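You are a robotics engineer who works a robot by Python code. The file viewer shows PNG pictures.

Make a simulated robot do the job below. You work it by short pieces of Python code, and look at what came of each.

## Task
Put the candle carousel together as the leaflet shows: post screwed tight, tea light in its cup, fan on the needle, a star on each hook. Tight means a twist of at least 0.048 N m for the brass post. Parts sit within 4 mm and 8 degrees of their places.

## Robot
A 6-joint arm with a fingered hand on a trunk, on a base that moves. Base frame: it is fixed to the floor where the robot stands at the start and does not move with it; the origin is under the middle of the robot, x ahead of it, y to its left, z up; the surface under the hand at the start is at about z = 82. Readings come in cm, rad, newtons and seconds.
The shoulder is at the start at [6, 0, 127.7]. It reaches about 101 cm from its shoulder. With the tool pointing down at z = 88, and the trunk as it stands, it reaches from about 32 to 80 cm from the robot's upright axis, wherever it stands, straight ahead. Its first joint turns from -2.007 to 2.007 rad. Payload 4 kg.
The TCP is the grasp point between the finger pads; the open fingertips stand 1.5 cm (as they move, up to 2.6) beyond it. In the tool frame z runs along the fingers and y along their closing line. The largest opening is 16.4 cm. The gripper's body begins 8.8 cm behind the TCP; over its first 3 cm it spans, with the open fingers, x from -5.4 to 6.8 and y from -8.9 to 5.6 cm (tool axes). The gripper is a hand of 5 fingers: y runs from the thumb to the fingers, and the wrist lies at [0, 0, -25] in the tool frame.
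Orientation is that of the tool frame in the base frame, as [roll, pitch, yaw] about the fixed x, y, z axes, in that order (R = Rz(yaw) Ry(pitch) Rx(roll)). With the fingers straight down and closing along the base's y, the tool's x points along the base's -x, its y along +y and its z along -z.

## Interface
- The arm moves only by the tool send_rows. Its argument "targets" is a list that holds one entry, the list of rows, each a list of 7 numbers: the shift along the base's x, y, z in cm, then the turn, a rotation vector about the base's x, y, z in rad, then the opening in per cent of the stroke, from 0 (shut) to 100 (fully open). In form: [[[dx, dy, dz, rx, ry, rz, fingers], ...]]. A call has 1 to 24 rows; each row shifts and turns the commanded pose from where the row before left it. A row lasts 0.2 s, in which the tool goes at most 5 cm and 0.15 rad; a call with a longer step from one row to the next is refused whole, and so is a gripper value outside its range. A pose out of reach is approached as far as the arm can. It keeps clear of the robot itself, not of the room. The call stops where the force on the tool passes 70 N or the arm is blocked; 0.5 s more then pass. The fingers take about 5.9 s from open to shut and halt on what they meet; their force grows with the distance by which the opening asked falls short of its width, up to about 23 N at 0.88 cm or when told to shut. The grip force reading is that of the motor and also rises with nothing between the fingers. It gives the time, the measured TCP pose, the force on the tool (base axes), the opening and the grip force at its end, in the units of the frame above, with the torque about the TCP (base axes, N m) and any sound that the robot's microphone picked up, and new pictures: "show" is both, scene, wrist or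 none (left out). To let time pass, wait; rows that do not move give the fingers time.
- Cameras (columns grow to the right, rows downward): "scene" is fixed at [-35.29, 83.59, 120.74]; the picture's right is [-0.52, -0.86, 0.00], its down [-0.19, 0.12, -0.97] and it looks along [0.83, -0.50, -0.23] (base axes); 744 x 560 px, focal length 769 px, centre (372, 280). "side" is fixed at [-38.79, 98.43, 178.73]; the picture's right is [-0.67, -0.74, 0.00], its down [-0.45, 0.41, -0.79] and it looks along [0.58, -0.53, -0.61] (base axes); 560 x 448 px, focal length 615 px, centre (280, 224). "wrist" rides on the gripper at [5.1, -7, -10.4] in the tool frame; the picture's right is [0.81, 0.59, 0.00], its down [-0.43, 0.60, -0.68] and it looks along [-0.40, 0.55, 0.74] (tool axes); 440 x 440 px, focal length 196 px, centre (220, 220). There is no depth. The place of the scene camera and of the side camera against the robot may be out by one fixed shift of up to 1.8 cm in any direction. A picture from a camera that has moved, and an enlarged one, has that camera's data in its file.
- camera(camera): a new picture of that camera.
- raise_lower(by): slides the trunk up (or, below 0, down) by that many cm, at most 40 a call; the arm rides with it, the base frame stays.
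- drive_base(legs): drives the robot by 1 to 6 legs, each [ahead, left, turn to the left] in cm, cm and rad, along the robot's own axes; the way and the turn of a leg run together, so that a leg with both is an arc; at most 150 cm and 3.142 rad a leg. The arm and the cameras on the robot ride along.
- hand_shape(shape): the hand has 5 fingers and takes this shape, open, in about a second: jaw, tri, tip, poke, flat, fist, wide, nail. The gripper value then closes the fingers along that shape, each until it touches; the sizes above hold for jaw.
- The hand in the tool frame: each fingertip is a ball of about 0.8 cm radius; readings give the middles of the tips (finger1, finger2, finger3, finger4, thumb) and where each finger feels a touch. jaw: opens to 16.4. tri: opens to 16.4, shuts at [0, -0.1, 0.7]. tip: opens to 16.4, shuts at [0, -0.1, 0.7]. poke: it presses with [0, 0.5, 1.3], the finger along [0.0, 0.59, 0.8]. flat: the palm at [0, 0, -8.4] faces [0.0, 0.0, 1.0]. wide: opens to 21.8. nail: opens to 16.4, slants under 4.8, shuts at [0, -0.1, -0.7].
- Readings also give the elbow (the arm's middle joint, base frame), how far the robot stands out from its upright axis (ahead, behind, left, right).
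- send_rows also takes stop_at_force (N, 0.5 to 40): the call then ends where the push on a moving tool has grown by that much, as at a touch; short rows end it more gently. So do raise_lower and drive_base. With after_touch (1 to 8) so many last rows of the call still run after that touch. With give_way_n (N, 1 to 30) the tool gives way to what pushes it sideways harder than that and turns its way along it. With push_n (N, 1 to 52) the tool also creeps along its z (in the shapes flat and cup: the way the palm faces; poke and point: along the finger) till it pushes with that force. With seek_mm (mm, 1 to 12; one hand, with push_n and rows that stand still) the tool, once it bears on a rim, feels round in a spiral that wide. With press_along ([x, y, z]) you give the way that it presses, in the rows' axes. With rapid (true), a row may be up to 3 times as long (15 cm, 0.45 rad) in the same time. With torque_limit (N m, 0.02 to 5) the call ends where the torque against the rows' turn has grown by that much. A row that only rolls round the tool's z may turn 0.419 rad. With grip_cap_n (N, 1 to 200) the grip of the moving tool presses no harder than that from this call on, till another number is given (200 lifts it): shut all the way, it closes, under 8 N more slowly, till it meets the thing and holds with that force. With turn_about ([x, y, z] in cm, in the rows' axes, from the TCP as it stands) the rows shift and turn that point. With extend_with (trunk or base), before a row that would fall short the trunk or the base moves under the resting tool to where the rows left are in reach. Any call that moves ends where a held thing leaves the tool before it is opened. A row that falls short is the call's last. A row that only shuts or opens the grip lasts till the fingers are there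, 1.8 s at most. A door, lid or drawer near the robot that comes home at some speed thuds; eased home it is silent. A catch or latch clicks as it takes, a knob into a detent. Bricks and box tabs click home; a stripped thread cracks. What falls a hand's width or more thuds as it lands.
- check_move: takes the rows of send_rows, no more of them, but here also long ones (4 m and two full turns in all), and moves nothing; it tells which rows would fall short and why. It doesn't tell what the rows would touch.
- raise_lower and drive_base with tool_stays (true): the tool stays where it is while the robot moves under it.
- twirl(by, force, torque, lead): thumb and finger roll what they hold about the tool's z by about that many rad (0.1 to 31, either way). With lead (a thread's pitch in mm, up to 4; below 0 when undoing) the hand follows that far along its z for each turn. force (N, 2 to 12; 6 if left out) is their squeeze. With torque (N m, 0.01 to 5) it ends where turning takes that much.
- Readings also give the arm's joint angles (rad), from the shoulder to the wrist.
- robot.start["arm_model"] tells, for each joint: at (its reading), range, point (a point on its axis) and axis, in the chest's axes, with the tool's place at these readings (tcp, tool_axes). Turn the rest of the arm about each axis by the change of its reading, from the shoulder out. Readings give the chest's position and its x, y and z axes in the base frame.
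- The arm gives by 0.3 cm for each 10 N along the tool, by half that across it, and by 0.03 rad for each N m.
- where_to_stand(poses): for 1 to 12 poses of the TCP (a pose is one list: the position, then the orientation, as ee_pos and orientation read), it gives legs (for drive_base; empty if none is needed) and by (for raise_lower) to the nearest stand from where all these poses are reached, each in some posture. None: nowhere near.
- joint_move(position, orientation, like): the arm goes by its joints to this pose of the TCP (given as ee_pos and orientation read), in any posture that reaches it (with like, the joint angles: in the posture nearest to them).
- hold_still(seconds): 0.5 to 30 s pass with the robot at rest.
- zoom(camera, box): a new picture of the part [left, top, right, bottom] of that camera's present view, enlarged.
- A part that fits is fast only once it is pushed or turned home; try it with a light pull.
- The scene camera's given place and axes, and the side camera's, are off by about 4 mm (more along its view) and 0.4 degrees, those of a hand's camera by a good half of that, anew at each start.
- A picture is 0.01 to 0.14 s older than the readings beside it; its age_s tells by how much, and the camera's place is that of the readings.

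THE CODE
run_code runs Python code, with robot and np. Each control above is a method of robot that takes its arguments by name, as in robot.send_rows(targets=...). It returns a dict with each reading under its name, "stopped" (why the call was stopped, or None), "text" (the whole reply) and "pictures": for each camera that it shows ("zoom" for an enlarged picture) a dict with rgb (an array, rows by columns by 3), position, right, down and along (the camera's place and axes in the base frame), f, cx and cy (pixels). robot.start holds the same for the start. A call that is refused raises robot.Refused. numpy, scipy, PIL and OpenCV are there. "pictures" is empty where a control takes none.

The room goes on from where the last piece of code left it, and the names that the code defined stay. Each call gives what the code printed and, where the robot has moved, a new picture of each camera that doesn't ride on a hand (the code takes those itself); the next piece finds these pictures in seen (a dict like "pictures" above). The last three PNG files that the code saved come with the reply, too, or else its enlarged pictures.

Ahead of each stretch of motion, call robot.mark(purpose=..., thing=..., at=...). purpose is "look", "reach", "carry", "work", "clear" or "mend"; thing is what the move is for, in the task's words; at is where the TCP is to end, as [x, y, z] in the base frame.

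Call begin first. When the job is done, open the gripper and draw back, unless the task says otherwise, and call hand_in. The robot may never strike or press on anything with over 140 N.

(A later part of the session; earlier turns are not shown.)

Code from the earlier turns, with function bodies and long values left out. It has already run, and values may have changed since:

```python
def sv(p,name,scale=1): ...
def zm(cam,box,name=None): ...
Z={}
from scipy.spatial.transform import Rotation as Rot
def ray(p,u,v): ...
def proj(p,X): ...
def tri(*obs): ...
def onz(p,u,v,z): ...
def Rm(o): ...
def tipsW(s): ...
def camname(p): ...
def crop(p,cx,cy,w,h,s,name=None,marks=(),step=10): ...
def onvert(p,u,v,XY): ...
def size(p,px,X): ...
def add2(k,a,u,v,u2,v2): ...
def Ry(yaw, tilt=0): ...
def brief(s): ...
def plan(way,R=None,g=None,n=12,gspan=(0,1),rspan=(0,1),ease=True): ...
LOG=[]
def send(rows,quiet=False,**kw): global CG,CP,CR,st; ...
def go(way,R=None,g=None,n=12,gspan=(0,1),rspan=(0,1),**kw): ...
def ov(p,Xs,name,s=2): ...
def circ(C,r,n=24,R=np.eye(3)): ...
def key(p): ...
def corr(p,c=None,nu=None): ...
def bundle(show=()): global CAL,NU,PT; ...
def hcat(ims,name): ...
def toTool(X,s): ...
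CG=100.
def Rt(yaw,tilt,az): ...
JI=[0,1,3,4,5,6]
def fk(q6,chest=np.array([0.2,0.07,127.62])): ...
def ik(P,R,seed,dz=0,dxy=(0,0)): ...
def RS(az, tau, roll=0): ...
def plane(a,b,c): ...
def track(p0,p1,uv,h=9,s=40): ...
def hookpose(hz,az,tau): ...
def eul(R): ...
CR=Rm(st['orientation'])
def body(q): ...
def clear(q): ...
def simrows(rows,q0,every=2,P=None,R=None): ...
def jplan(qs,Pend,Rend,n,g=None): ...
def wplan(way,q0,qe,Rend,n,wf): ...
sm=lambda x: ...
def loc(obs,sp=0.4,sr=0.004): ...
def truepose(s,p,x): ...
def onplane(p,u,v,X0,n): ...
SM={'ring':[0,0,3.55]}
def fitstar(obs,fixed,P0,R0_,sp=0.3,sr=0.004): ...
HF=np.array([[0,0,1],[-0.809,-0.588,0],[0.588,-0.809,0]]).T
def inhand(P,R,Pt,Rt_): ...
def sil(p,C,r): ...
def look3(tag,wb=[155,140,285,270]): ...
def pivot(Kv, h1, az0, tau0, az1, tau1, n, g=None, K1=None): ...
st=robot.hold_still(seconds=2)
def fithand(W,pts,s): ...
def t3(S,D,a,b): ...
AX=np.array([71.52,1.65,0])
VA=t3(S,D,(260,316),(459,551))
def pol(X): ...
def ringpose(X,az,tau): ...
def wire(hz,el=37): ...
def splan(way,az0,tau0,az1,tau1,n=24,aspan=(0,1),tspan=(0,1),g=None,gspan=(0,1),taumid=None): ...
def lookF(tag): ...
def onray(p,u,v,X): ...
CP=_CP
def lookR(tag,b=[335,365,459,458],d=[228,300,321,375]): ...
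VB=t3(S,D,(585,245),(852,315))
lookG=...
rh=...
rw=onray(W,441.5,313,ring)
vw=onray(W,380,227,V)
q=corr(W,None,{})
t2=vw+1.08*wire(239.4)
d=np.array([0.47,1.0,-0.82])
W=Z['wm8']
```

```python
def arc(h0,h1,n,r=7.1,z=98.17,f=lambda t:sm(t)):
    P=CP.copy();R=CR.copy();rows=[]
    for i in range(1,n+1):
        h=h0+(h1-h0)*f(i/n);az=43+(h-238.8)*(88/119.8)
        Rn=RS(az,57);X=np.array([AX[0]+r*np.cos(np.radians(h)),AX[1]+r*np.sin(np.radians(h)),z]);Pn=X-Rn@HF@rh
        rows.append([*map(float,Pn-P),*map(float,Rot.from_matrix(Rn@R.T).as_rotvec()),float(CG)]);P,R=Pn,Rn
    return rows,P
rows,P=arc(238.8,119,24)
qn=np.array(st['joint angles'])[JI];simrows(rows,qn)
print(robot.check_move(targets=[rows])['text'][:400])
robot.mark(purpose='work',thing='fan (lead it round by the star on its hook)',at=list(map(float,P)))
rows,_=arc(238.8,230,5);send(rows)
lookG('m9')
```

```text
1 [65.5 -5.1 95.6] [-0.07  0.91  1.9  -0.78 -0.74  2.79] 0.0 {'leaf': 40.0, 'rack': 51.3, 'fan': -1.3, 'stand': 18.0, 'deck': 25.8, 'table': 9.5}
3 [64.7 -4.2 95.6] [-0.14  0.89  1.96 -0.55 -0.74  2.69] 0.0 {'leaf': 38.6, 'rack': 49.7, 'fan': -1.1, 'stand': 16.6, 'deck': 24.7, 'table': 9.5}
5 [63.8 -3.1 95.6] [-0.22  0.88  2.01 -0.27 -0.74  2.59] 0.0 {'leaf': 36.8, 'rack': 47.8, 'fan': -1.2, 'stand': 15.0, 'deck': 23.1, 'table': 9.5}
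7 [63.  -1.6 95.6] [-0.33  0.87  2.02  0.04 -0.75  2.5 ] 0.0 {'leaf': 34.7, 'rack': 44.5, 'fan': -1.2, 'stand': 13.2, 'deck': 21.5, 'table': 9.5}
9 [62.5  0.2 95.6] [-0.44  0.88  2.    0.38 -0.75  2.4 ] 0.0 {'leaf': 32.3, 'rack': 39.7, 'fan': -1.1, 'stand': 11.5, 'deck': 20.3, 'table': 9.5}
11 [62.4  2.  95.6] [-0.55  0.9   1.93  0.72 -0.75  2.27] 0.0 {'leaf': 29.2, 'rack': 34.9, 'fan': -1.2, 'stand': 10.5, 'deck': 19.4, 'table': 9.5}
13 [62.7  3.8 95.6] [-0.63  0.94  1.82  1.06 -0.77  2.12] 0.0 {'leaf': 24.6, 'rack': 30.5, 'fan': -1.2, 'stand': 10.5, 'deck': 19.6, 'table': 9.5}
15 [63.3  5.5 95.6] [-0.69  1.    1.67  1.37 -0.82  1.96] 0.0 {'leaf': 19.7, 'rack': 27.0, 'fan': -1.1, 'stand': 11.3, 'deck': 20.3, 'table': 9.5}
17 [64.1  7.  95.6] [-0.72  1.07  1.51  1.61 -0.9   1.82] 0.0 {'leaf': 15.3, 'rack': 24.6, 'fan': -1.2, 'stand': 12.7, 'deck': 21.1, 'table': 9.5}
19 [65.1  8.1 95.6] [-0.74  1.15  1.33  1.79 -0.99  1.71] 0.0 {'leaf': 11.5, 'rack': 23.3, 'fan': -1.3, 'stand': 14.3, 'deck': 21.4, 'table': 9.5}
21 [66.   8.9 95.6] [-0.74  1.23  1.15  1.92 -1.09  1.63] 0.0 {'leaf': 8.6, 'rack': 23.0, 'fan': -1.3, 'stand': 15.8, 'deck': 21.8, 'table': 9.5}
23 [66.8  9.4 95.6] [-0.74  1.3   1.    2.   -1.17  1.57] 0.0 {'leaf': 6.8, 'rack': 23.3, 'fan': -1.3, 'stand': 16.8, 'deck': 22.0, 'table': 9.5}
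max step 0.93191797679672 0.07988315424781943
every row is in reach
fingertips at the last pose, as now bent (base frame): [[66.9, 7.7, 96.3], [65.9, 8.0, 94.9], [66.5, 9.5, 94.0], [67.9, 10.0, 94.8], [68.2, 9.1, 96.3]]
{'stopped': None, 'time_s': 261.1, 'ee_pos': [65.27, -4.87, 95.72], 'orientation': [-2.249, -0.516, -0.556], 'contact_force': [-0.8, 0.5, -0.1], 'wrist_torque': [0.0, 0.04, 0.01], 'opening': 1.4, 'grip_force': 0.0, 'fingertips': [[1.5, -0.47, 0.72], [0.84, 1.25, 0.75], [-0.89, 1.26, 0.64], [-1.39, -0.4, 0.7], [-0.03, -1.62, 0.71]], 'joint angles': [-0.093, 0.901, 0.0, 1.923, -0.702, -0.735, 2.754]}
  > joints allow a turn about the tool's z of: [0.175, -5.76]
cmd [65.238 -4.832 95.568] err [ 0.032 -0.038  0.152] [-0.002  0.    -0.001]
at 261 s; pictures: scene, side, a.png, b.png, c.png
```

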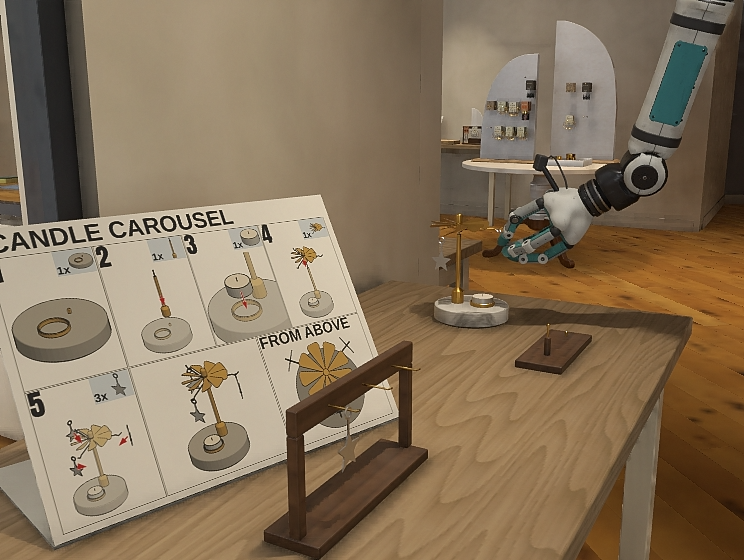

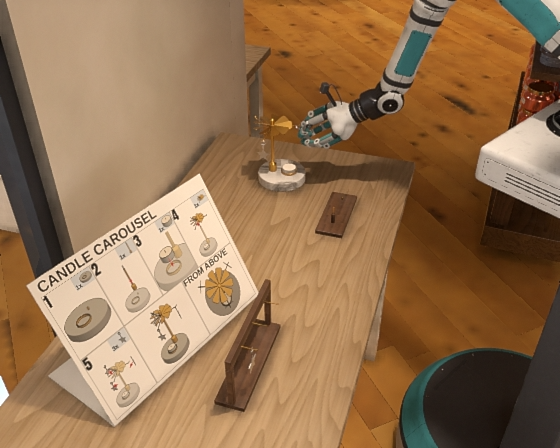

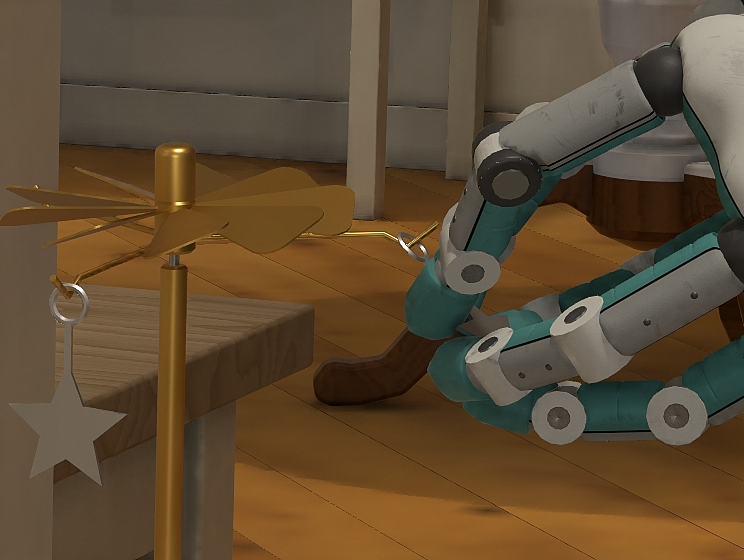

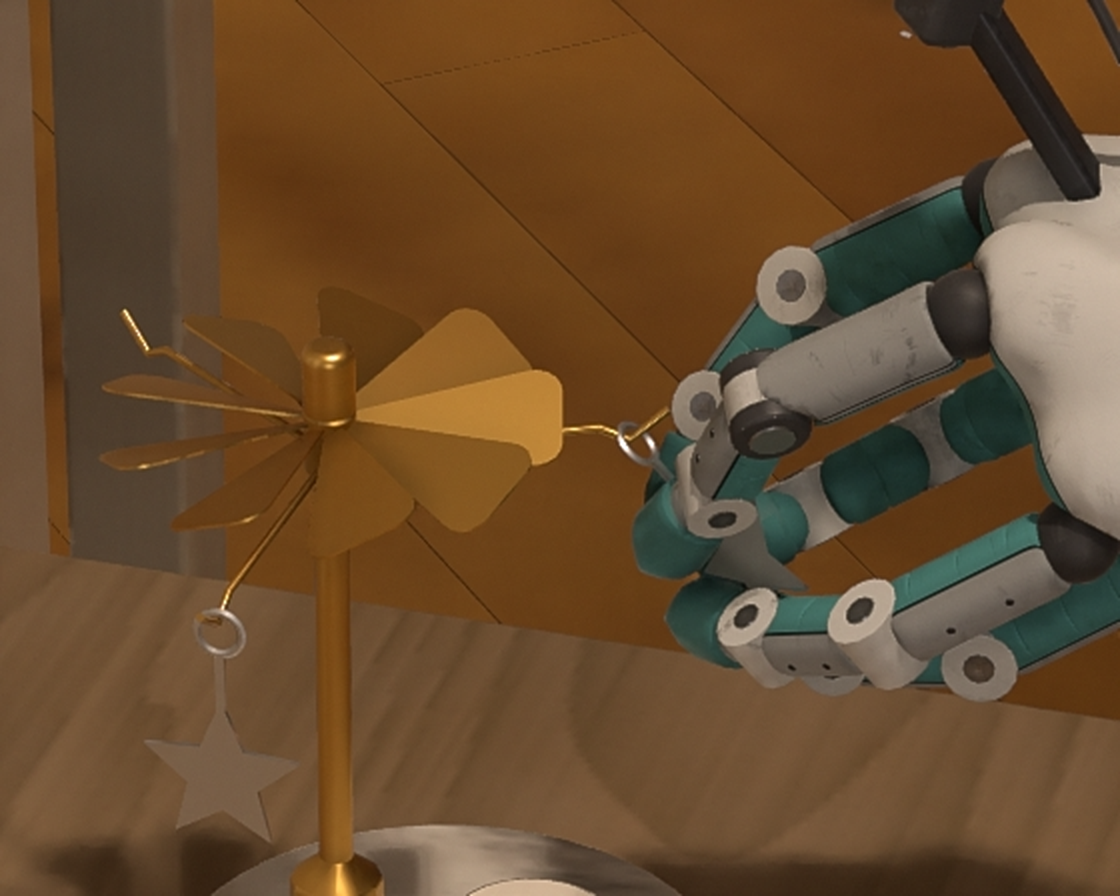

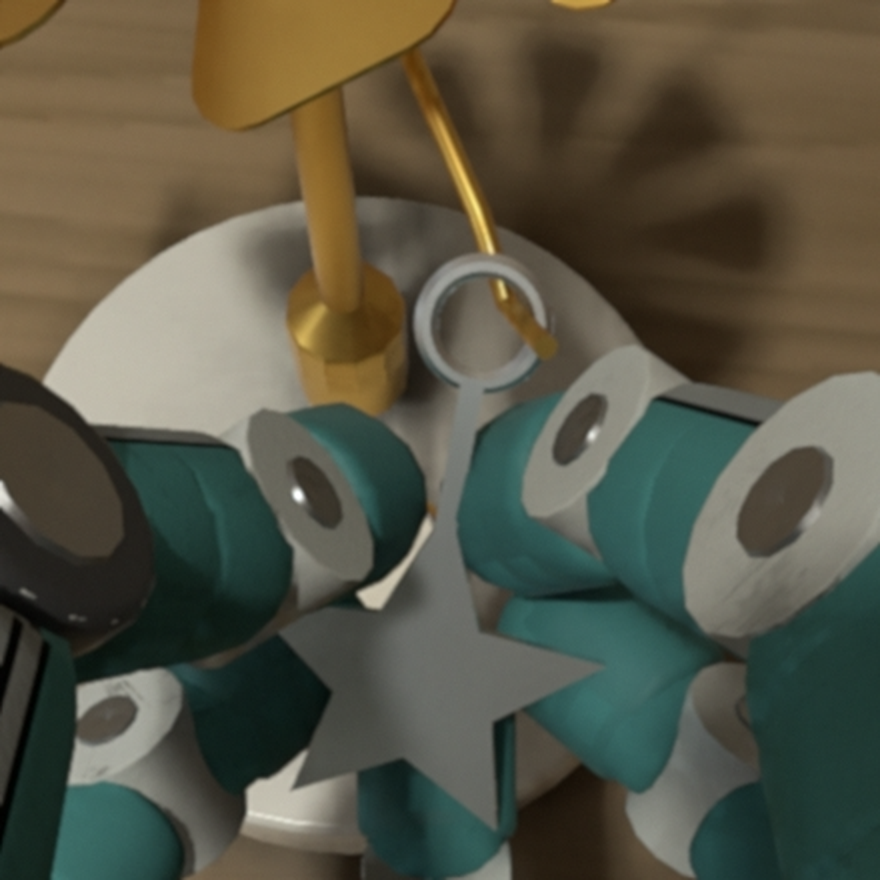

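```python
S,D,W=Z['m9_sc'],Z['m9_sd'],Z['wm9']
tip=t3(S,D,(438,223),(668,410));V=t3(S,D,(409,245),(629,438));ring=t3(S,D,(413,247),(636,443))
print(pol(tip),pol(V),pol(ring))
rh2,Rr2=fithand(W,[('R',606,666),('BL',292,788),('BR',499,831),('NL',331,692),('NR',494,721),('UL',381,609),('UR',480,630),('NB',404,758),('ring',483,322)],st)
Pm=np.array(st['ee_pos']);Rh=Rm(st['orientation'])@HF
for n_,X,uv in [('tip',tip,(545,345)),('V',V,(503,302)),('ring',ring,(483,322))]:
    Y=onray(W,*uv,X);print(n_,Rh.T@(Y-Pm),Rh.T@(X-Pm),pol(Y))
print(np.array(st['fingertips'])@HF)
print([ (l['opening'],(np.array(l['fingertips'])@HF).round(2)) for l in LOG[-9:-8]])
```

```text
(np.float64(7.65), np.float64(235.9), np.float64(98.66)) (np.float64(6.81), np.float64(236.6), np.float64(97.99)) (np.float64(6.92), np.float64(234.7), np.float64(97.97))
star in hand [-0.337 -0.112 -0.281 -5.946 14.335  8.43 ] ring [ 0.474 -0.72   3.121] res [ 2.2  0.1 -1.2  0.8  0.1  0.2  1.2 -1.1 -0.4  0.2 -1.8  0.5 -0.1  0.2
  0.1 -1.3 -0.2 -0.  -2.8]
tip [-0.255 -1.209  3.281] [-0.186 -1.022  3.386] (np.float64(7.82), np.float64(236.9), np.float64(98.61))
V [ 0.8   -0.905  3.146] [ 0.865 -0.817  3.272] (np.float64(6.95), np.float64(236.9), np.float64(97.92))
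ring [ 0.661 -0.728  3.028] [ 0.729 -0.643  3.159] (np.float64(7.06), np.float64(235.1), np.float64(97.9))
[[ 0.72  -0.937  1.262]
 [ 0.75  -1.415 -0.517]
 [ 0.64  -0.021 -1.543]
 [ 0.7    1.36  -0.494]
 [ 0.71   0.977  1.293]]
[(3.7, array([[ 0.71, -1.64,  2.16],
       [ 0.68, -2.63, -0.82],
       [ 0.6 ,  0.06, -2.7 ],
       [ 0.65,  2.63, -0.84],
       [ 0.73,  1.6 ,  2.17]]))]
at 261 s; pictures: none, as the robot has not moved
```

```python
OFFV=np.zeros(3);az0=43+(230-238.8)*(88/119.8)
V=CP+CR@HF@[0.65,-0.88,3.24];print(V,pol(V))
qn=np.array(st['joint angles'])[JI]
for az1 in (36.5,40,43):
    rows,P=pivot(V,[-0.8,-0.1,3.88],az0,57,az1,75,9);simrows(rows,qn,every=3)
```

```text
[67.618 -4.165 97.931] (np.float64(7.0), np.float64(236.1), np.float64(97.93))
h0 [ 0.65  -0.88   3.241] end [67.372 -4.221 93.976]
2 [65.8 -4.7 95. ] [-0.08  0.97  1.9  -0.66 -0.86  2.7 ] 0.0 {'leaf': 39.7, 'rack': 51.0, 'fan': -1.4, 'stand': 17.5, 'deck': 25.1, 'table': 8.6}
5 [66.7 -4.5 94.3] [-0.07  1.06  1.85 -0.63 -1.02  2.66] 0.0 {'leaf': 39.9, 'rack': 51.2, 'fan': -1.3, 'stand': 17.4, 'deck': 24.9, 'table': 7.5}
8 [67.4 -4.2 94. ] [-0.07  1.13  1.8  -0.61 -1.13  2.64] 0.0 {'leaf': 40.0, 'rack': 51.4, 'fan': -1.6, 'stand': 17.2, 'deck': 25.0, 'table': 6.8}
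max step 0.3815267372143849 0.04352558144756798
h0 [ 0.65  -0.88   3.241] end [67.376 -4.236 93.976]
2 [65.8 -4.7 95. ] [-0.07  0.97  1.89 -0.7  -0.86  2.71] 0.0 {'leaf': 39.8, 'rack': 51.0, 'fan': -1.3, 'stand': 17.6, 'deck': 25.2, 'table': 8.6}
5 [66.7 -4.5 94.3] [-0.05  1.07  1.83 -0.7  -1.02  2.68] 0.0 {'leaf': 40.1, 'rack': 51.4, 'fan': -1.3, 'stand': 17.8, 'deck': 25.2, 'table': 7.5}
8 [67.4 -4.2 94. ] [-0.04  1.14  1.77 -0.71 -1.13  2.67] 0.0 {'leaf': 40.2, 'rack': 51.7, 'fan': -1.6, 'stand': 17.7, 'deck': 25.4, 'table': 6.8}
max step 0.3818630444112743 0.04432407190863218
h0 [ 0.65  -0.88   3.241] end [67.38  -4.249 93.976]
2 [65.8 -4.8 95. ] [-0.07  0.97  1.88 -0.72 -0.86  2.72] 0.0 {'leaf': 39.9, 'rack': 51.1, 'fan': -1.3, 'stand': 17.7, 'deck': 25.3, 'table': 8.6}
5 [66.7 -4.5 94.3] [-0.04  1.07  1.81 -0.76 -1.02  2.7 ] 0.0 {'leaf': 40.3, 'rack': 51.6, 'fan': -1.2, 'stand': 17.9, 'deck': 25.5, 'table': 7.5}
8 [67.4 -4.2 94. ] [-0.02  1.15  1.74 -0.8  -1.13  2.7 ] 0.0 {'leaf': 40.4, 'rack': 51.9, 'fan': -1.6, 'stand': 18.2, 'deck': 25.7, 'table': 6.8}
max step 0.3824664097570682 0.04624662575731484
at 261 s; pictures: none, as the robot has not moved
```

```python
rows,P=pivot(V,[-0.8,-0.1,3.88],az0,57,45,75,9)
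rows+=[[0,0,0,0,0,0,g] for g in (12,15,18,21,23)]
robot.mark(purpose='carry',thing='star 2 onto its hook',at=list(map(float,P)))
send(rows)
lookG('n1')
```

```text
h0 [ 0.65  -0.88   3.241] end [67.383 -4.257 93.976]
{'stopped': None, 'time_s': 265.0, 'ee_pos': [67.35, -4.36, 94.0], 'orientation': [-1.893, -0.602, -0.596], 'contact_force': [-0.6, -0.3, 0.1], 'wrist_torque': [0.02, 0.01, -0.02], 'opening': 3.71, 'grip_force': 0.0, 'fingertips': [[2.56, -0.79, 0.68], [1.62, 2.12, 0.67], [-1.52, 2.22, 0.73], [-2.59, -0.89, 0.67], [0.05, -2.67, 0.68]], 'joint angles': [-0.005, 1.147, 0.0, 1.733, -0.85, -1.129, 2.716]}
  > mean force: [-0.03, -0.07, -0.13]
  > joints allow a turn about the tool's z of: [0.175, -5.585]
cmd [67.383 -4.257 93.976] err [-0.033 -0.103  0.024] [-0.001  0.003  0.002]
at 265 s; pictures: scene, side, a.png, b.png, c.png
```

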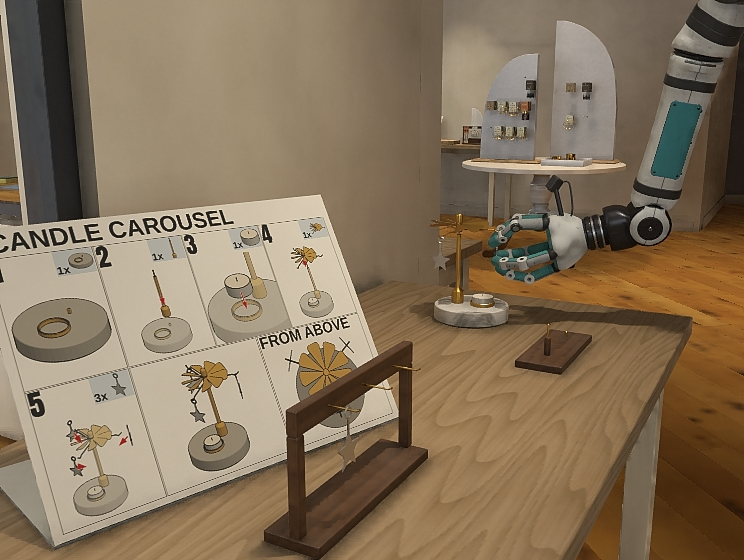

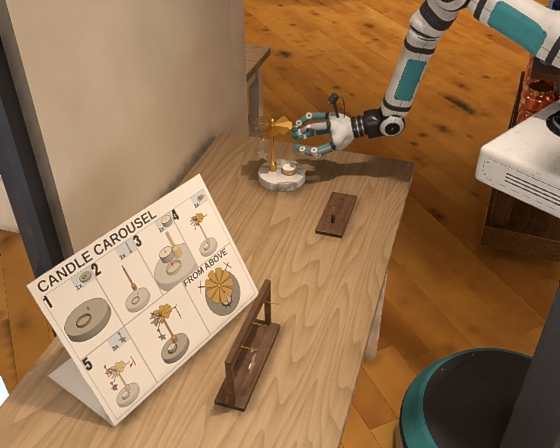

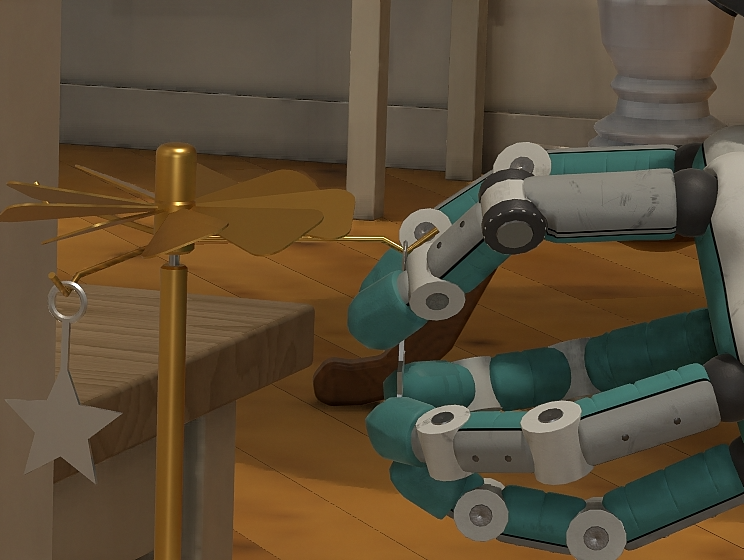

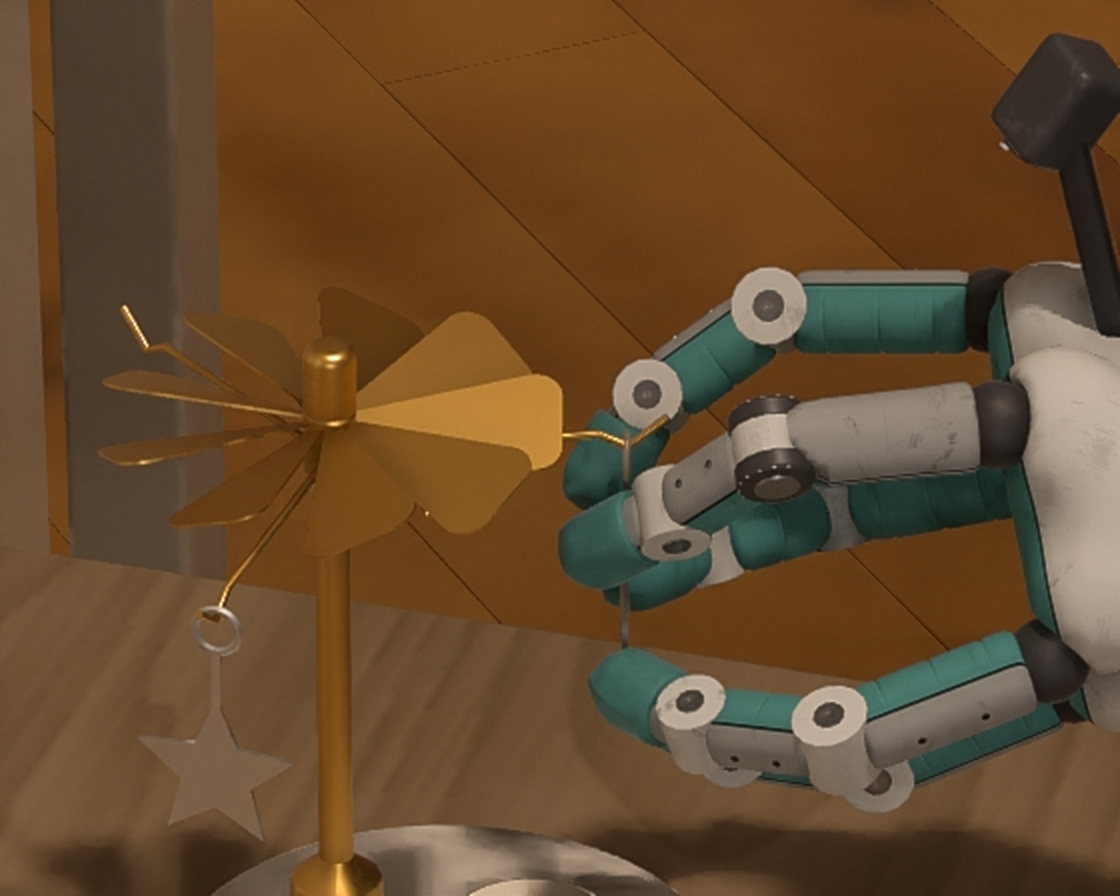

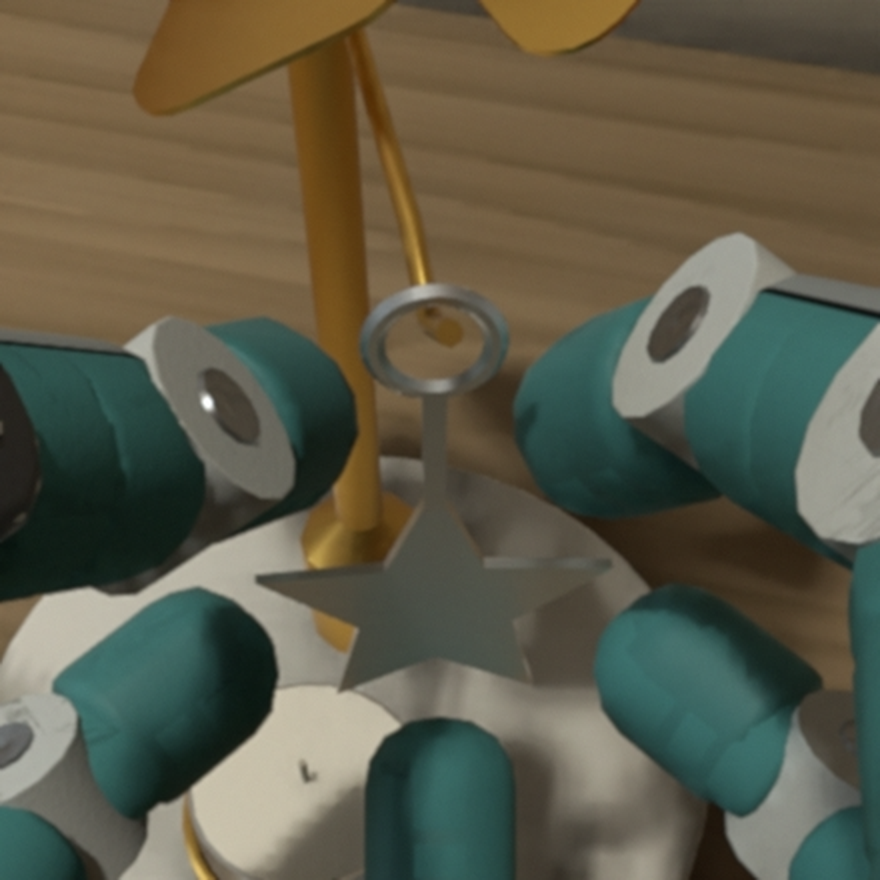

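```python
S,D,W=Z['n1_sc'],Z['n1_sd'],Z['wn1']
tip=t3(S,D,(437,231),(667,417));V=t3(S,D,(406,251),(628,443))
Pm=np.array(st['ee_pos']);Rh=Rm(st['orientation'])@HF
for n_,X,uv in [('tip',tip,(450,333)),('V',V,(428,313))]:
    Y=onray(W,*uv,X);print(n_,Rh.T@(Y-Pm),Rh.T@(X-Pm),pol(Y),pol(X))
FT=np.array(st['fingertips'])@HF;print(FT)
for f in FT: 
    X=CP+CR@HF@f;print(proj(corr(S),X).round(0),(proj(corr(D),X)*2).round(0),(proj(corr(W,None,{}),Pm+Rh@f)*2).round(0))
print(SM)
print(fithand(W,[('R',611,565),('L',257,580),('BL',339,691),('BR',532,686),('NL',357,627),('NR',514,623),('UL',386,568),('UR',484,563),('NB',436,658),('ring',435,339)],st))
```

```text
tip [-1.507 -0.343  4.003] [-1.421 -0.296  4.173] (np.float64(7.79), np.float64(237.3), np.float64(98.26)) (np.float64(7.65), np.float64(237.1), np.float64(98.4))
V [-0.501 -0.172  3.665] [-0.425 -0.168  3.82 ] (np.float64(6.89), np.float64(237.4), np.float64(97.67)) (np.float64(6.77), np.float64(237.6), np.float64(97.8))
[[ 0.68  -1.607  2.144]
 [ 0.67  -2.557 -0.763]
 [ 0.73  -0.076 -2.69 ]
 [ 0.67   2.619 -0.803]
 [ 0.68   1.53   2.189]]
[384. 307.] [597. 489.] [583. 406.]
[410. 395.] [630. 577.] [652. 644.]
[416. 473.] [646. 702.] [427. 765.]
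[395. 430.] [625. 691.] [178. 648.]
[374. 324.] [592. 555.] [250. 403.]
{'ring': [0, 0, 3.55], 'L': [-0.06, np.float64(1.8070073809607916), np.float64(0.5871322893124001)], 'R': [-0.06, np.float64(-1.8070073809607916), np.float64(0.5871322893124001)], 'BL': [-0.06, np.float64(1.116791979355699), np.float64(-1.5371322893124)], 'BR': [-0.06, np.float64(-1.116791979355699), np.float64(-1.5371322893124)], 'UL': [-0.06, np.float64(0.5025563907100645), np.float64(0.69170953019058)], 'UR': [-0.06, np.float64(-0.5025563907100645), np.float64(0.69170953019058)], 'NL': [-0.06, np.float64(0.8131533214323563), np.float64(-0.26420953019057997)], 'NR': [-0.06, np.float64(-0.8131533214323563), np.float64(-0.26420953019057997)], 'NB': [-0.06, np.float64(1.047073013270987e-16), np.float64(-0.855)]}
star in hand [  0.564  -0.197  -0.117   2.863 -13.964  -0.295] ring [-0.292 -0.221  3.328] res [ 1.1  0.5 -0.4 -0.4 -0.5  1.6  0.4  0.3  1.  -0.4 -1.2 -1.3 -0.4 -0.1
  0.6  0.6 -0.3 -1.2 -0.2  0.2 -1.2]
(array([-0.292, -0.221,  3.328]), array([[ 0.969, -0.049, -0.241],
       [ 0.048,  0.999, -0.007],
       [ 0.241, -0.005,  0.97 ]]))
at 265 s; pictures: none, as the robot has not moved
```

```python
Tc=CP+CR@HF@[-1.45,-0.33,4.05];Vc=CP+CR@HF@[-0.44,-0.17,3.68];print(pol(Tc),pol(Vc))
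Cc=Vc+0.6*(Tc-Vc);rc,hc,zc=pol(Cc);print(rc,hc,zc)
def pushpose(h,az,tau,gap=0.86):
    a=np.radians(h);er=np.array([np.cos(a),np.sin(a),0]);et=np.array([-np.sin(a),np.cos(a),0])
    X=np.array([AX[0],AX[1],zc])+rc*er+gap*et;R=RS(az,tau);return X-R@HF@FT[0],R
def starpts(h):
    a=np.radians(h);er=np.array([np.cos(a),np.sin(a),0]);et=np.array([-np.sin(a),np.cos(a),0]);ez=np.array([0,0,1.])
    rv,_,zv=pol(Vc);c=np.array([AX[0],AX[1],zv-0.32])+rv*er
    o=['UL','L','NL','BL','NB','BR','NR','R','UR'];poly=[[0,1.9]]+[SM[k][1:] for k in o]+[[0,1.9],[0,3.0]]
    pts=[c+0.55*(np.cos(t)*et+np.sin(t)*ez) for t in np.linspace(0,6.28,24)]
    for p,q in zip(poly[:-1],poly[1:]):
        for s in np.linspace(0,1,5): u=np.array(p)*(1-s)+np.array(q)*s;pts.append(c+u[0]*et+(u[1]-3.55)*ez)
    return np.array(pts)
def fclear(P,R,h):
    X=starpts(h);out=[]
    for f in FT:
        u=np.array([0,f[1],f[2]]);u/=np.linalg.norm(u)
        seg=[P+R@HF@(f+s*(-0.85*np.array([1,0,0])+0.53*u)) for s in (0,0.6,1.2,1.8)]
        out.append(min(np.linalg.norm(X-c,axis=1).min() for c in seg)-0.8)
    return np.round(out,2)
P0,R0=pushpose(hc,47,70,1.15)
back=-np.array([np.cos(np.radians(47)),np.sin(np.radians(47)),0])
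rowsA=splan([CP+1.3*back+[0,0,0.05],P0+0.25*back+[0,0,-1.3],P0],45,75,47,70,8,tspan=(0.3,1))
P=CP.copy();R=CR.copy();print(fclear(P,R,hc))
for r in rowsA:
    P=P+r[:3];R=Rot.from_rotvec(r[3:6]).as_matrix()@R;print(P.round(2),fclear(P,R,hc),pol(P+R@HF@FT[0]),pol(P+R@HF@FT[4])[0])
for h,az in [(hc,47),(200,22),(160,-5),(119,-32),(119,-20)]:
    P,R=pushpose(h,az,70);print(h,az,P.round(2),fclear(P,R,h),[float(pol(P+R@HF@f)[0]) for f in FT])
```

```text
(np.float64(7.62), np.float64(237.0), np.float64(98.26)) (np.float64(6.73), np.float64(237.2), np.float64(97.64))
7.26 237.1 98.02
[0.63 0.64 0.66 0.9  0.81]
[67.11 -4.6  93.98] [2.01 0.39 1.08 0.61 2.53] (np.float64(9.58), np.float64(222.3), np.float64(93.31)) 10.06
[66.78 -4.99 93.99] [2.49 0.33 0.61 0.88 3.03] (np.float64(10.09), np.float64(222.7), np.float64(93.33)) 10.56
[66.51 -5.21 94.02] [2.82 0.46 0.33 1.06 3.36] (np.float64(10.45), np.float64(222.6), np.float64(93.37)) 10.88
[66.33 -5.19 94.38] [2.87 0.51 0.32 0.96 3.48] (np.float64(10.59), np.float64(222.0), np.float64(93.76)) 10.97
[66.26 -5.16 94.99] [2.87 0.6  0.08 0.83 3.5 ] (np.float64(10.64), np.float64(221.7), np.float64(94.4)) 10.99
[66.28 -5.1  95.48] [2.88 0.78 0.1  0.75 3.43] (np.float64(10.6), np.float64(221.6), np.float64(94.94)) 10.95
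[66.35 -5.03 95.92] [2.91 1.   0.19 0.78 3.34] (np.float64(10.53), np.float64(221.6), np.float64(95.41)) 10.87
[66.43 -4.98 96.24] [2.94 1.18 0.28 0.85 3.25] (np.float64(10.44), np.float64(221.7), np.float64(95.75)) 10.78
237.1 47 [71.   -4.6  98.51] [-0.02  1.75  4.01  4.35  2.78] [7.31, 4.26, 4.44, 7.7, 8.88]
200 22 [67.58 -2.5  98.51] [-0.02  1.6   3.9   4.32  2.69] [7.31, 4.35, 3.43, 6.68, 8.34]
160 -5 [66.32  1.39 98.51] [-0.02  1.37  3.79  4.19  2.58] [7.31, 4.68, 2.56, 5.54, 7.69]
119 -32 [68.07  4.99 98.51] [-0.02  1.12  3.67  4.04  2.44] [7.31, 5.24, 2.26, 4.29, 6.95]
119 -20 [68.59  5.22 98.51] [-0.02  0.96  3.43  3.93  2.32] [7.31, 5.83, 2.72, 3.28, 6.3]
at 265 s; pictures: none, as the robot has not moved
```

```python
import types
names=set()
for k,v in list(globals().items()):
    if isinstance(v,types.FunctionType) and v.__globals__ is globals():
        def walk(c):
            s=set(c.co_names)
            for x in c.co_consts:
                if isinstance(x,types.CodeType): s|=walk(x)
            return s
        g=[n for n in walk(v.__code__) if n in globals() and not isinstance(globals()[n],(types.FunctionType,types.ModuleType,type))]
        if g: print(k,g)
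```

```text
zm ['robot']
tipsW ['T']
corr ['CAL', 'NU']
bundle ['x', 'CAL', 'PT', 'FE', 'NU', 'KN']
add2 ['Z', 'FE']
Ry ['R0']
plan ['CG', 'CP', 'T', 'CR']
send ['CG', 'robot', 'CP', 'st', 'LOG', 'T', 'CR']
toTool ['T']
fk ['T', 'AM', 'Q0', 'JI']
ik ['x', 'LIM', 'JI', 'T']
body ['CH']
clear ['OB']
simrows ['CP', 'DXY', 'CR']
jplan ['CG', 'CH', 'CP', 'T', 'CR']
wplan ['CG', 'CH', 'x', 'CP', 'T', 'CR']
loc ['x', 'T']
fitstar ['x', 'SM']
inhand ['T', 'HF']
look3 ['Z']
pivot ['CG', 'CP', 'OFFV', 'HF', 'T', 'CR']
fithand ['x', 'SM', 'HF']
pol ['AX']
ringpose ['HF', 'RH']
splan ['T', 'CR']
lookF ['Z']
lookR ['Z']
lookG ['Z']
arc ['AX', 'CG', 'CP', 'HF', 'T', 'rh', 'CR']
pushpose ['AX', 'zc', 'FT', 'rc', 'HF']
starpts ['AX', 'Vc', 'SM']
fclear ['FT', 'HF']
at 265 s; pictures: none, as the robot has not moved
```

```python
R0=np.diag([-1.,1.,-1.])
print(np.abs(RS(45,75)-CR).max())
Pa,Ra=pushpose(hc,47,70,1.15)
rowsA=splan([CP+1.3*back+[0,0,0.05],Pa+0.25*back+[0,0,-1.3],Pa],45,75,47,70,8,tspan=(0.3,1))
P=CP.copy();R=CR.copy();print(fclear(P,R,hc))
for r in rowsA:
    P=P+r[:3];R=Rot.from_rotvec(r[3:6]).as_matrix()@R;print(P.round(2),fclear(P,R,hc),pol(P+R@HF@FT[0]),pol(P+R@HF@FT[4])[0])
for h,az in [(hc,47),(200,22),(160,-5),(119,-32),(119,-20)]:
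    P,R=pushpose(h,az,70);print(h,az,P.round(2),fclear(P,R,h),[float(pol(P+R@HF@f)[0]) for f in FT])
qn=np.array(st['joint angles'])[JI];simrows(rowsA,qn,4)
```

```text
8.881784197001252e-16
[0.63 0.64 0.66 0.9  0.81]
[67.11 -4.6  93.98] [0.68 0.84 0.84 0.85 0.75] (np.float64(6.96), np.float64(249.7), np.float64(95.87)) 6.32
[66.78 -4.99 93.99] [0.73 1.15 1.14 0.94 0.76] (np.float64(7.43), np.float64(248.3), np.float64(95.89)) 6.84
[66.51 -5.21 94.02] [0.78 1.35 1.35 1.11 0.81] (np.float64(7.71), np.float64(247.1), np.float64(95.91)) 7.18
[66.33 -5.19 94.38] [0.59 1.26 1.27 1.06 0.84] (np.float64(7.73), np.float64(245.9), np.float64(96.25)) 7.28
[66.26 -5.16 94.99] [0.3  1.14 1.17 0.94 0.71] (np.float64(7.69), np.float64(245.3), np.float64(96.83)) 7.28
[66.28 -5.1  95.48] [0.15 1.07 1.16 0.91 0.66] (np.float64(7.59), np.float64(245.4), np.float64(97.31)) 7.2
[66.35 -5.03 95.92] [0.1  1.08 1.12 0.96 0.68] (np.float64(7.46), np.float64(245.7), np.float64(97.72)) 7.08
[66.43 -4.98 96.24] [0.16 1.13 1.05 1.03 0.72] (np.float64(7.35), np.float64(246.1), np.float64(98.02)) 6.97
237.1 47 [66.19 -4.82 96.24] [-0.02  1.12  1.05  1.26  1.  ] [7.31, 8.57, 8.62, 8.29, 7.05]
200 22 [63.12 -0.67 96.24] [-0.02  0.97  1.4   1.65  1.15] [7.31, 8.43, 8.94, 9.06, 7.7]
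160 -5 [63.18  5.05 96.24] [-0.02  0.78  1.75  2.19  1.4 ] [7.31, 8.24, 9.21, 9.79, 8.34]
119 -32 [66.94  9.67 96.24] [-0.02  0.58  1.93  2.82  1.72] [7.31, 7.98, 9.41, 10.46, 8.97]
119 -20 [66.51  9.56 96.24] [-0.02  0.42  1.95  3.37  2.02] [7.31, 7.72, 9.51, 10.93, 9.43]
3 [66.3 -5.2 94.4] [ 0.02  1.12  1.76 -0.9  -1.12  2.72] 0.0 {'leaf': 41.1, 'rack': 52.3, 'fan': -0.6, 'stand': 18.2, 'deck': 25.8, 'table': 7.3}
7 [66.4 -5.  96.2] [ 0.01  1.04  1.8  -0.95 -1.03  2.78] 0.0 {'leaf': 40.8, 'rack': 52.2, 'fan': -1.4, 'stand': 19.0, 'deck': 26.3, 'table': 9.4}
max step 0.6122365399785566 0.019854600962050793
at 265 s; pictures: none, as the robot has not moved
```

```python
rc,zc=7.36,98.1
Pa,Ra=pushpose(hc,45,70,1.15)
rowsA=splan([CP+1.35*back+[0,0,0.05],Pa+0.35*back+[0.08,-0.08,-1.2],Pa],45,75,45,70,9,tspan=(0.3,1))
P=CP.copy();R=CR.copy()
for r in rowsA:
    P=P+r[:3];R=Rot.from_rotvec(r[3:6]).as_matrix()@R;print(fclear(P,R,hc),end=' ')
robot.mark(purpose='reach',thing='fan (hook arm, to turn the third hook to the front)',at=list(map(float,Pa)))
send(rowsA)
lookG('n2');Z['wn2']=zm('wrist',[155,135,285,265]);sv(Z['wn2'],'c.png',2)
```

```text
[0.66 0.81 0.8  0.85 0.77] [0.69 1.09 1.07 0.92 0.76] [0.8  1.36 1.33 1.07 0.79] [0.81 1.43 1.4  1.12 0.87] [0.58 1.37 1.34 0.97 0.7 ] [0.45 1.34 1.33 0.91 0.6 ] [0.34 1.3  1.31 0.92 0.59] [0.26 1.28 1.2  0.98 0.66] [0.25 1.28 1.08 1.05 0.73] {'stopped': None, 'time_s': 267.2, 'ee_pos': [66.41, -5.15, 96.36], 'orientation': [-1.992, -0.587, -0.546], 'contact_force': [-0.9, 0.1, 0.0], 'wrist_torque': [-0.03, -0.02, 0.01], 'opening': 3.72, 'grip_force': 0.0, 'fingertips': [[2.56, -0.79, 0.68], [1.57, 2.19, 0.61], [-1.61, 2.28, 0.58], [-2.59, -0.77, 0.72], [0.05, -2.67, 0.68]], 'joint angles': [0.0, 1.025, 0.0, 1.829, -0.881, -1.031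, 2.745]}
  > joints allow a turn about the tool's z of: [0.175, -5.76]
cmd [66.381 -4.988 96.318] err [ 0.029 -0.162  0.042] [ 0.    -0.002 -0.003]
at 267 s; pictures: scene, side, a.png, b.png, c.png
```

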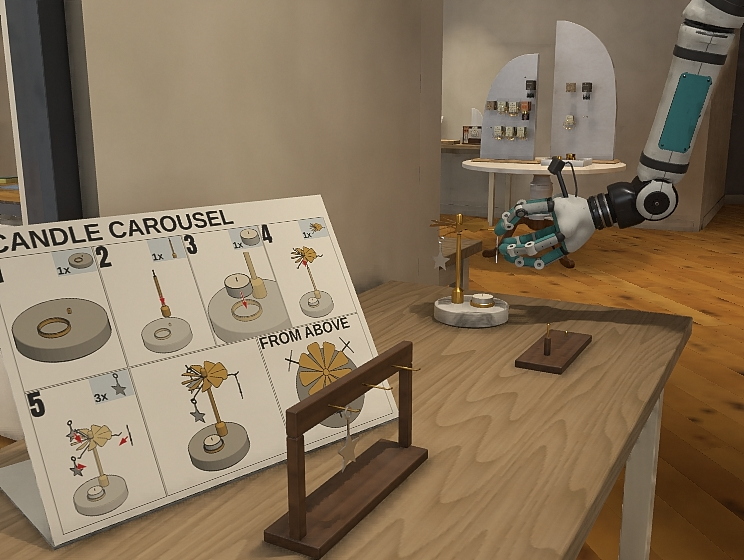

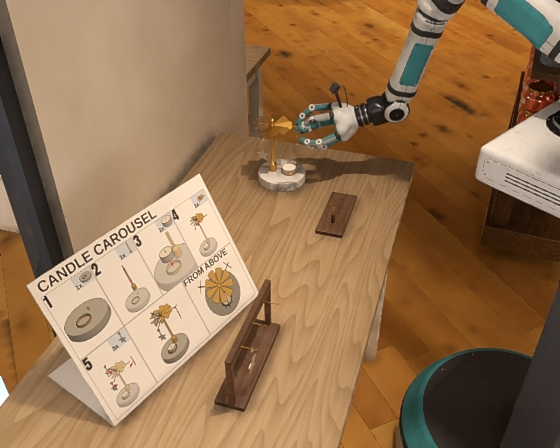

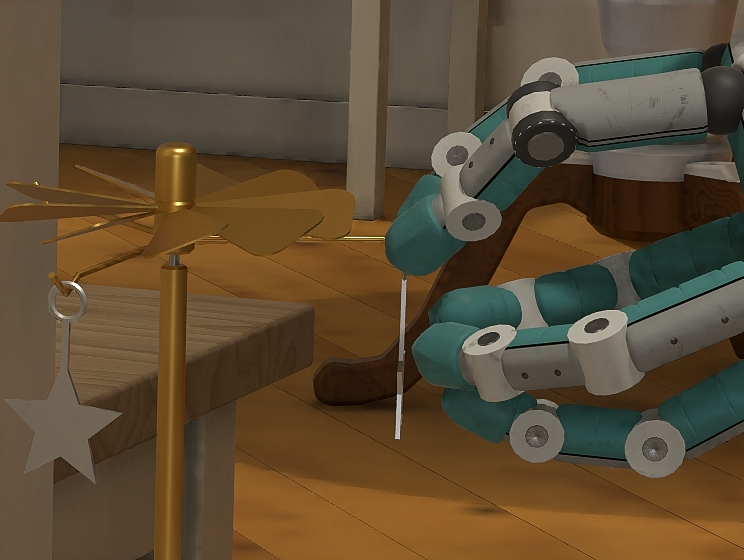

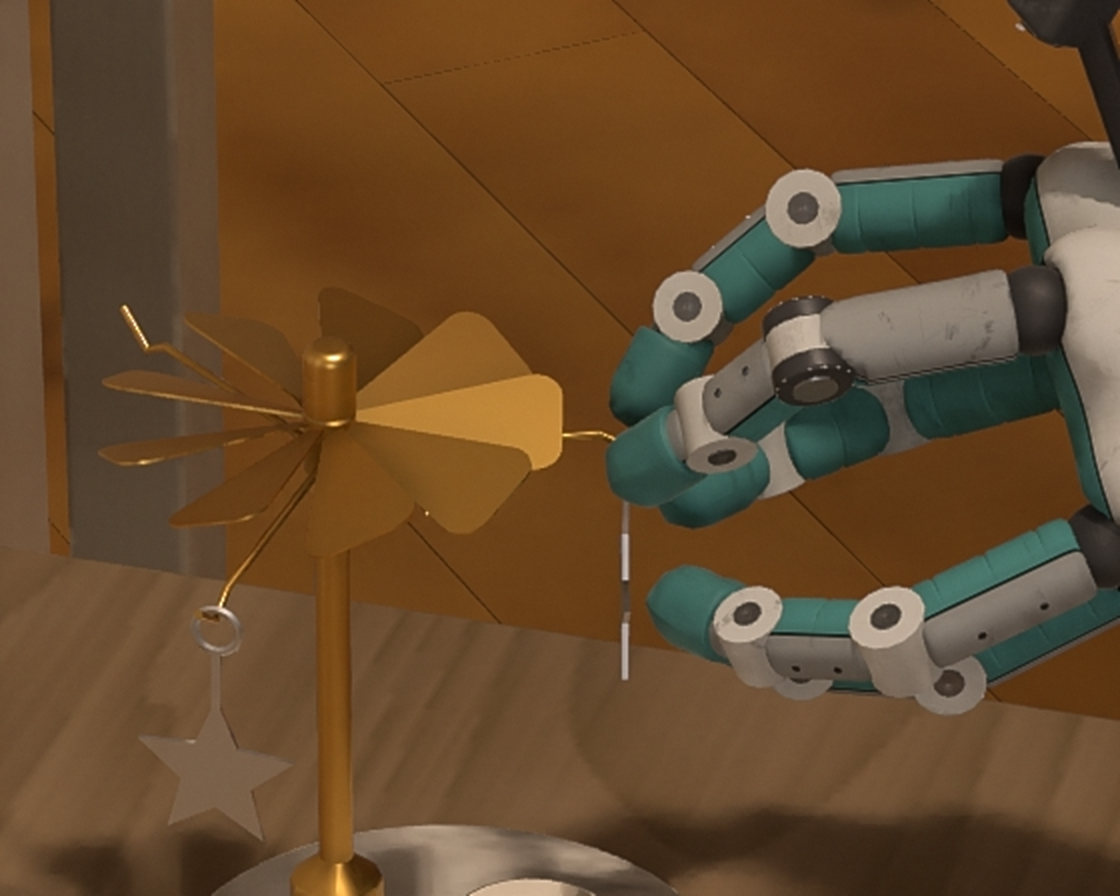

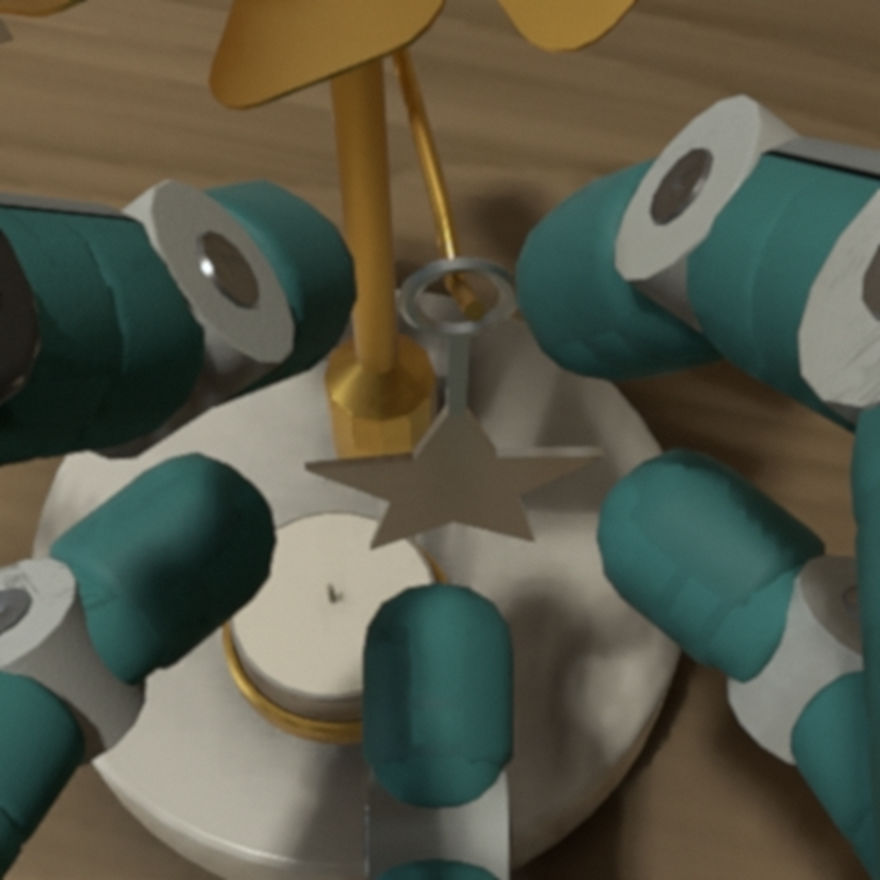

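```python
azp=lambda h:45+(h-237.1)*(73/118.1)
def parc(h0,h1,n,gap0=0.86):
    P=CP.copy();R=CR.copy();rows=[]
    for i in range(1,n+1):
        s=sm(i/n);h=h0+(h1-h0)*s;Pn,Rn=pushpose(h,azp(h),70,gap0+(0.86-gap0)*s)
        rows.append([*map(float,Pn-P),*map(float,Rot.from_matrix(Rn@R.T).as_rotvec()),float(CG)]);P,R=Pn,Rn
    return rows,P
robot.mark(purpose='work',thing='fan (turn it so the third hook comes to the front)',at=list(map(float,pushpose(119,-28,70)[0])))
rows,P=parc(237.1,221,6,1.15);send(rows)
lookG('n3');Z['wn3']=zm('wrist',[155,135,285,265]);sv(Z['wn3'],'c.png',2)
```

```text
{'stopped': None, 'time_s': 268.8, 'ee_pos': [64.37, -3.36, 96.33], 'orientation': [-2.0, -0.585, -0.712], 'contact_force': [1.1, -0.6, -0.3], 'wrist_torque': [-0.03, 0.0, 0.01], 'opening': 3.72, 'grip_force': 0.1, 'fingertips': [[2.56, -0.79, 0.68], [1.57, 2.19, 0.61], [-1.61, 2.28, 0.58], [-2.59, -0.77, 0.72], [0.05, -2.67, 0.68]], 'joint angles': [-0.11, 0.984, 0.0, 1.962, -0.548, -1.049, 2.621]}
  > joints allow a turn about the tool's z of: [0.349, -5.585]
cmd [64.483 -3.3   96.318] err [-0.113 -0.06   0.012] [-0.004  0.004 -0.   ]
at 269 s; pictures: scene, side, a.png, b.png, c.png
```

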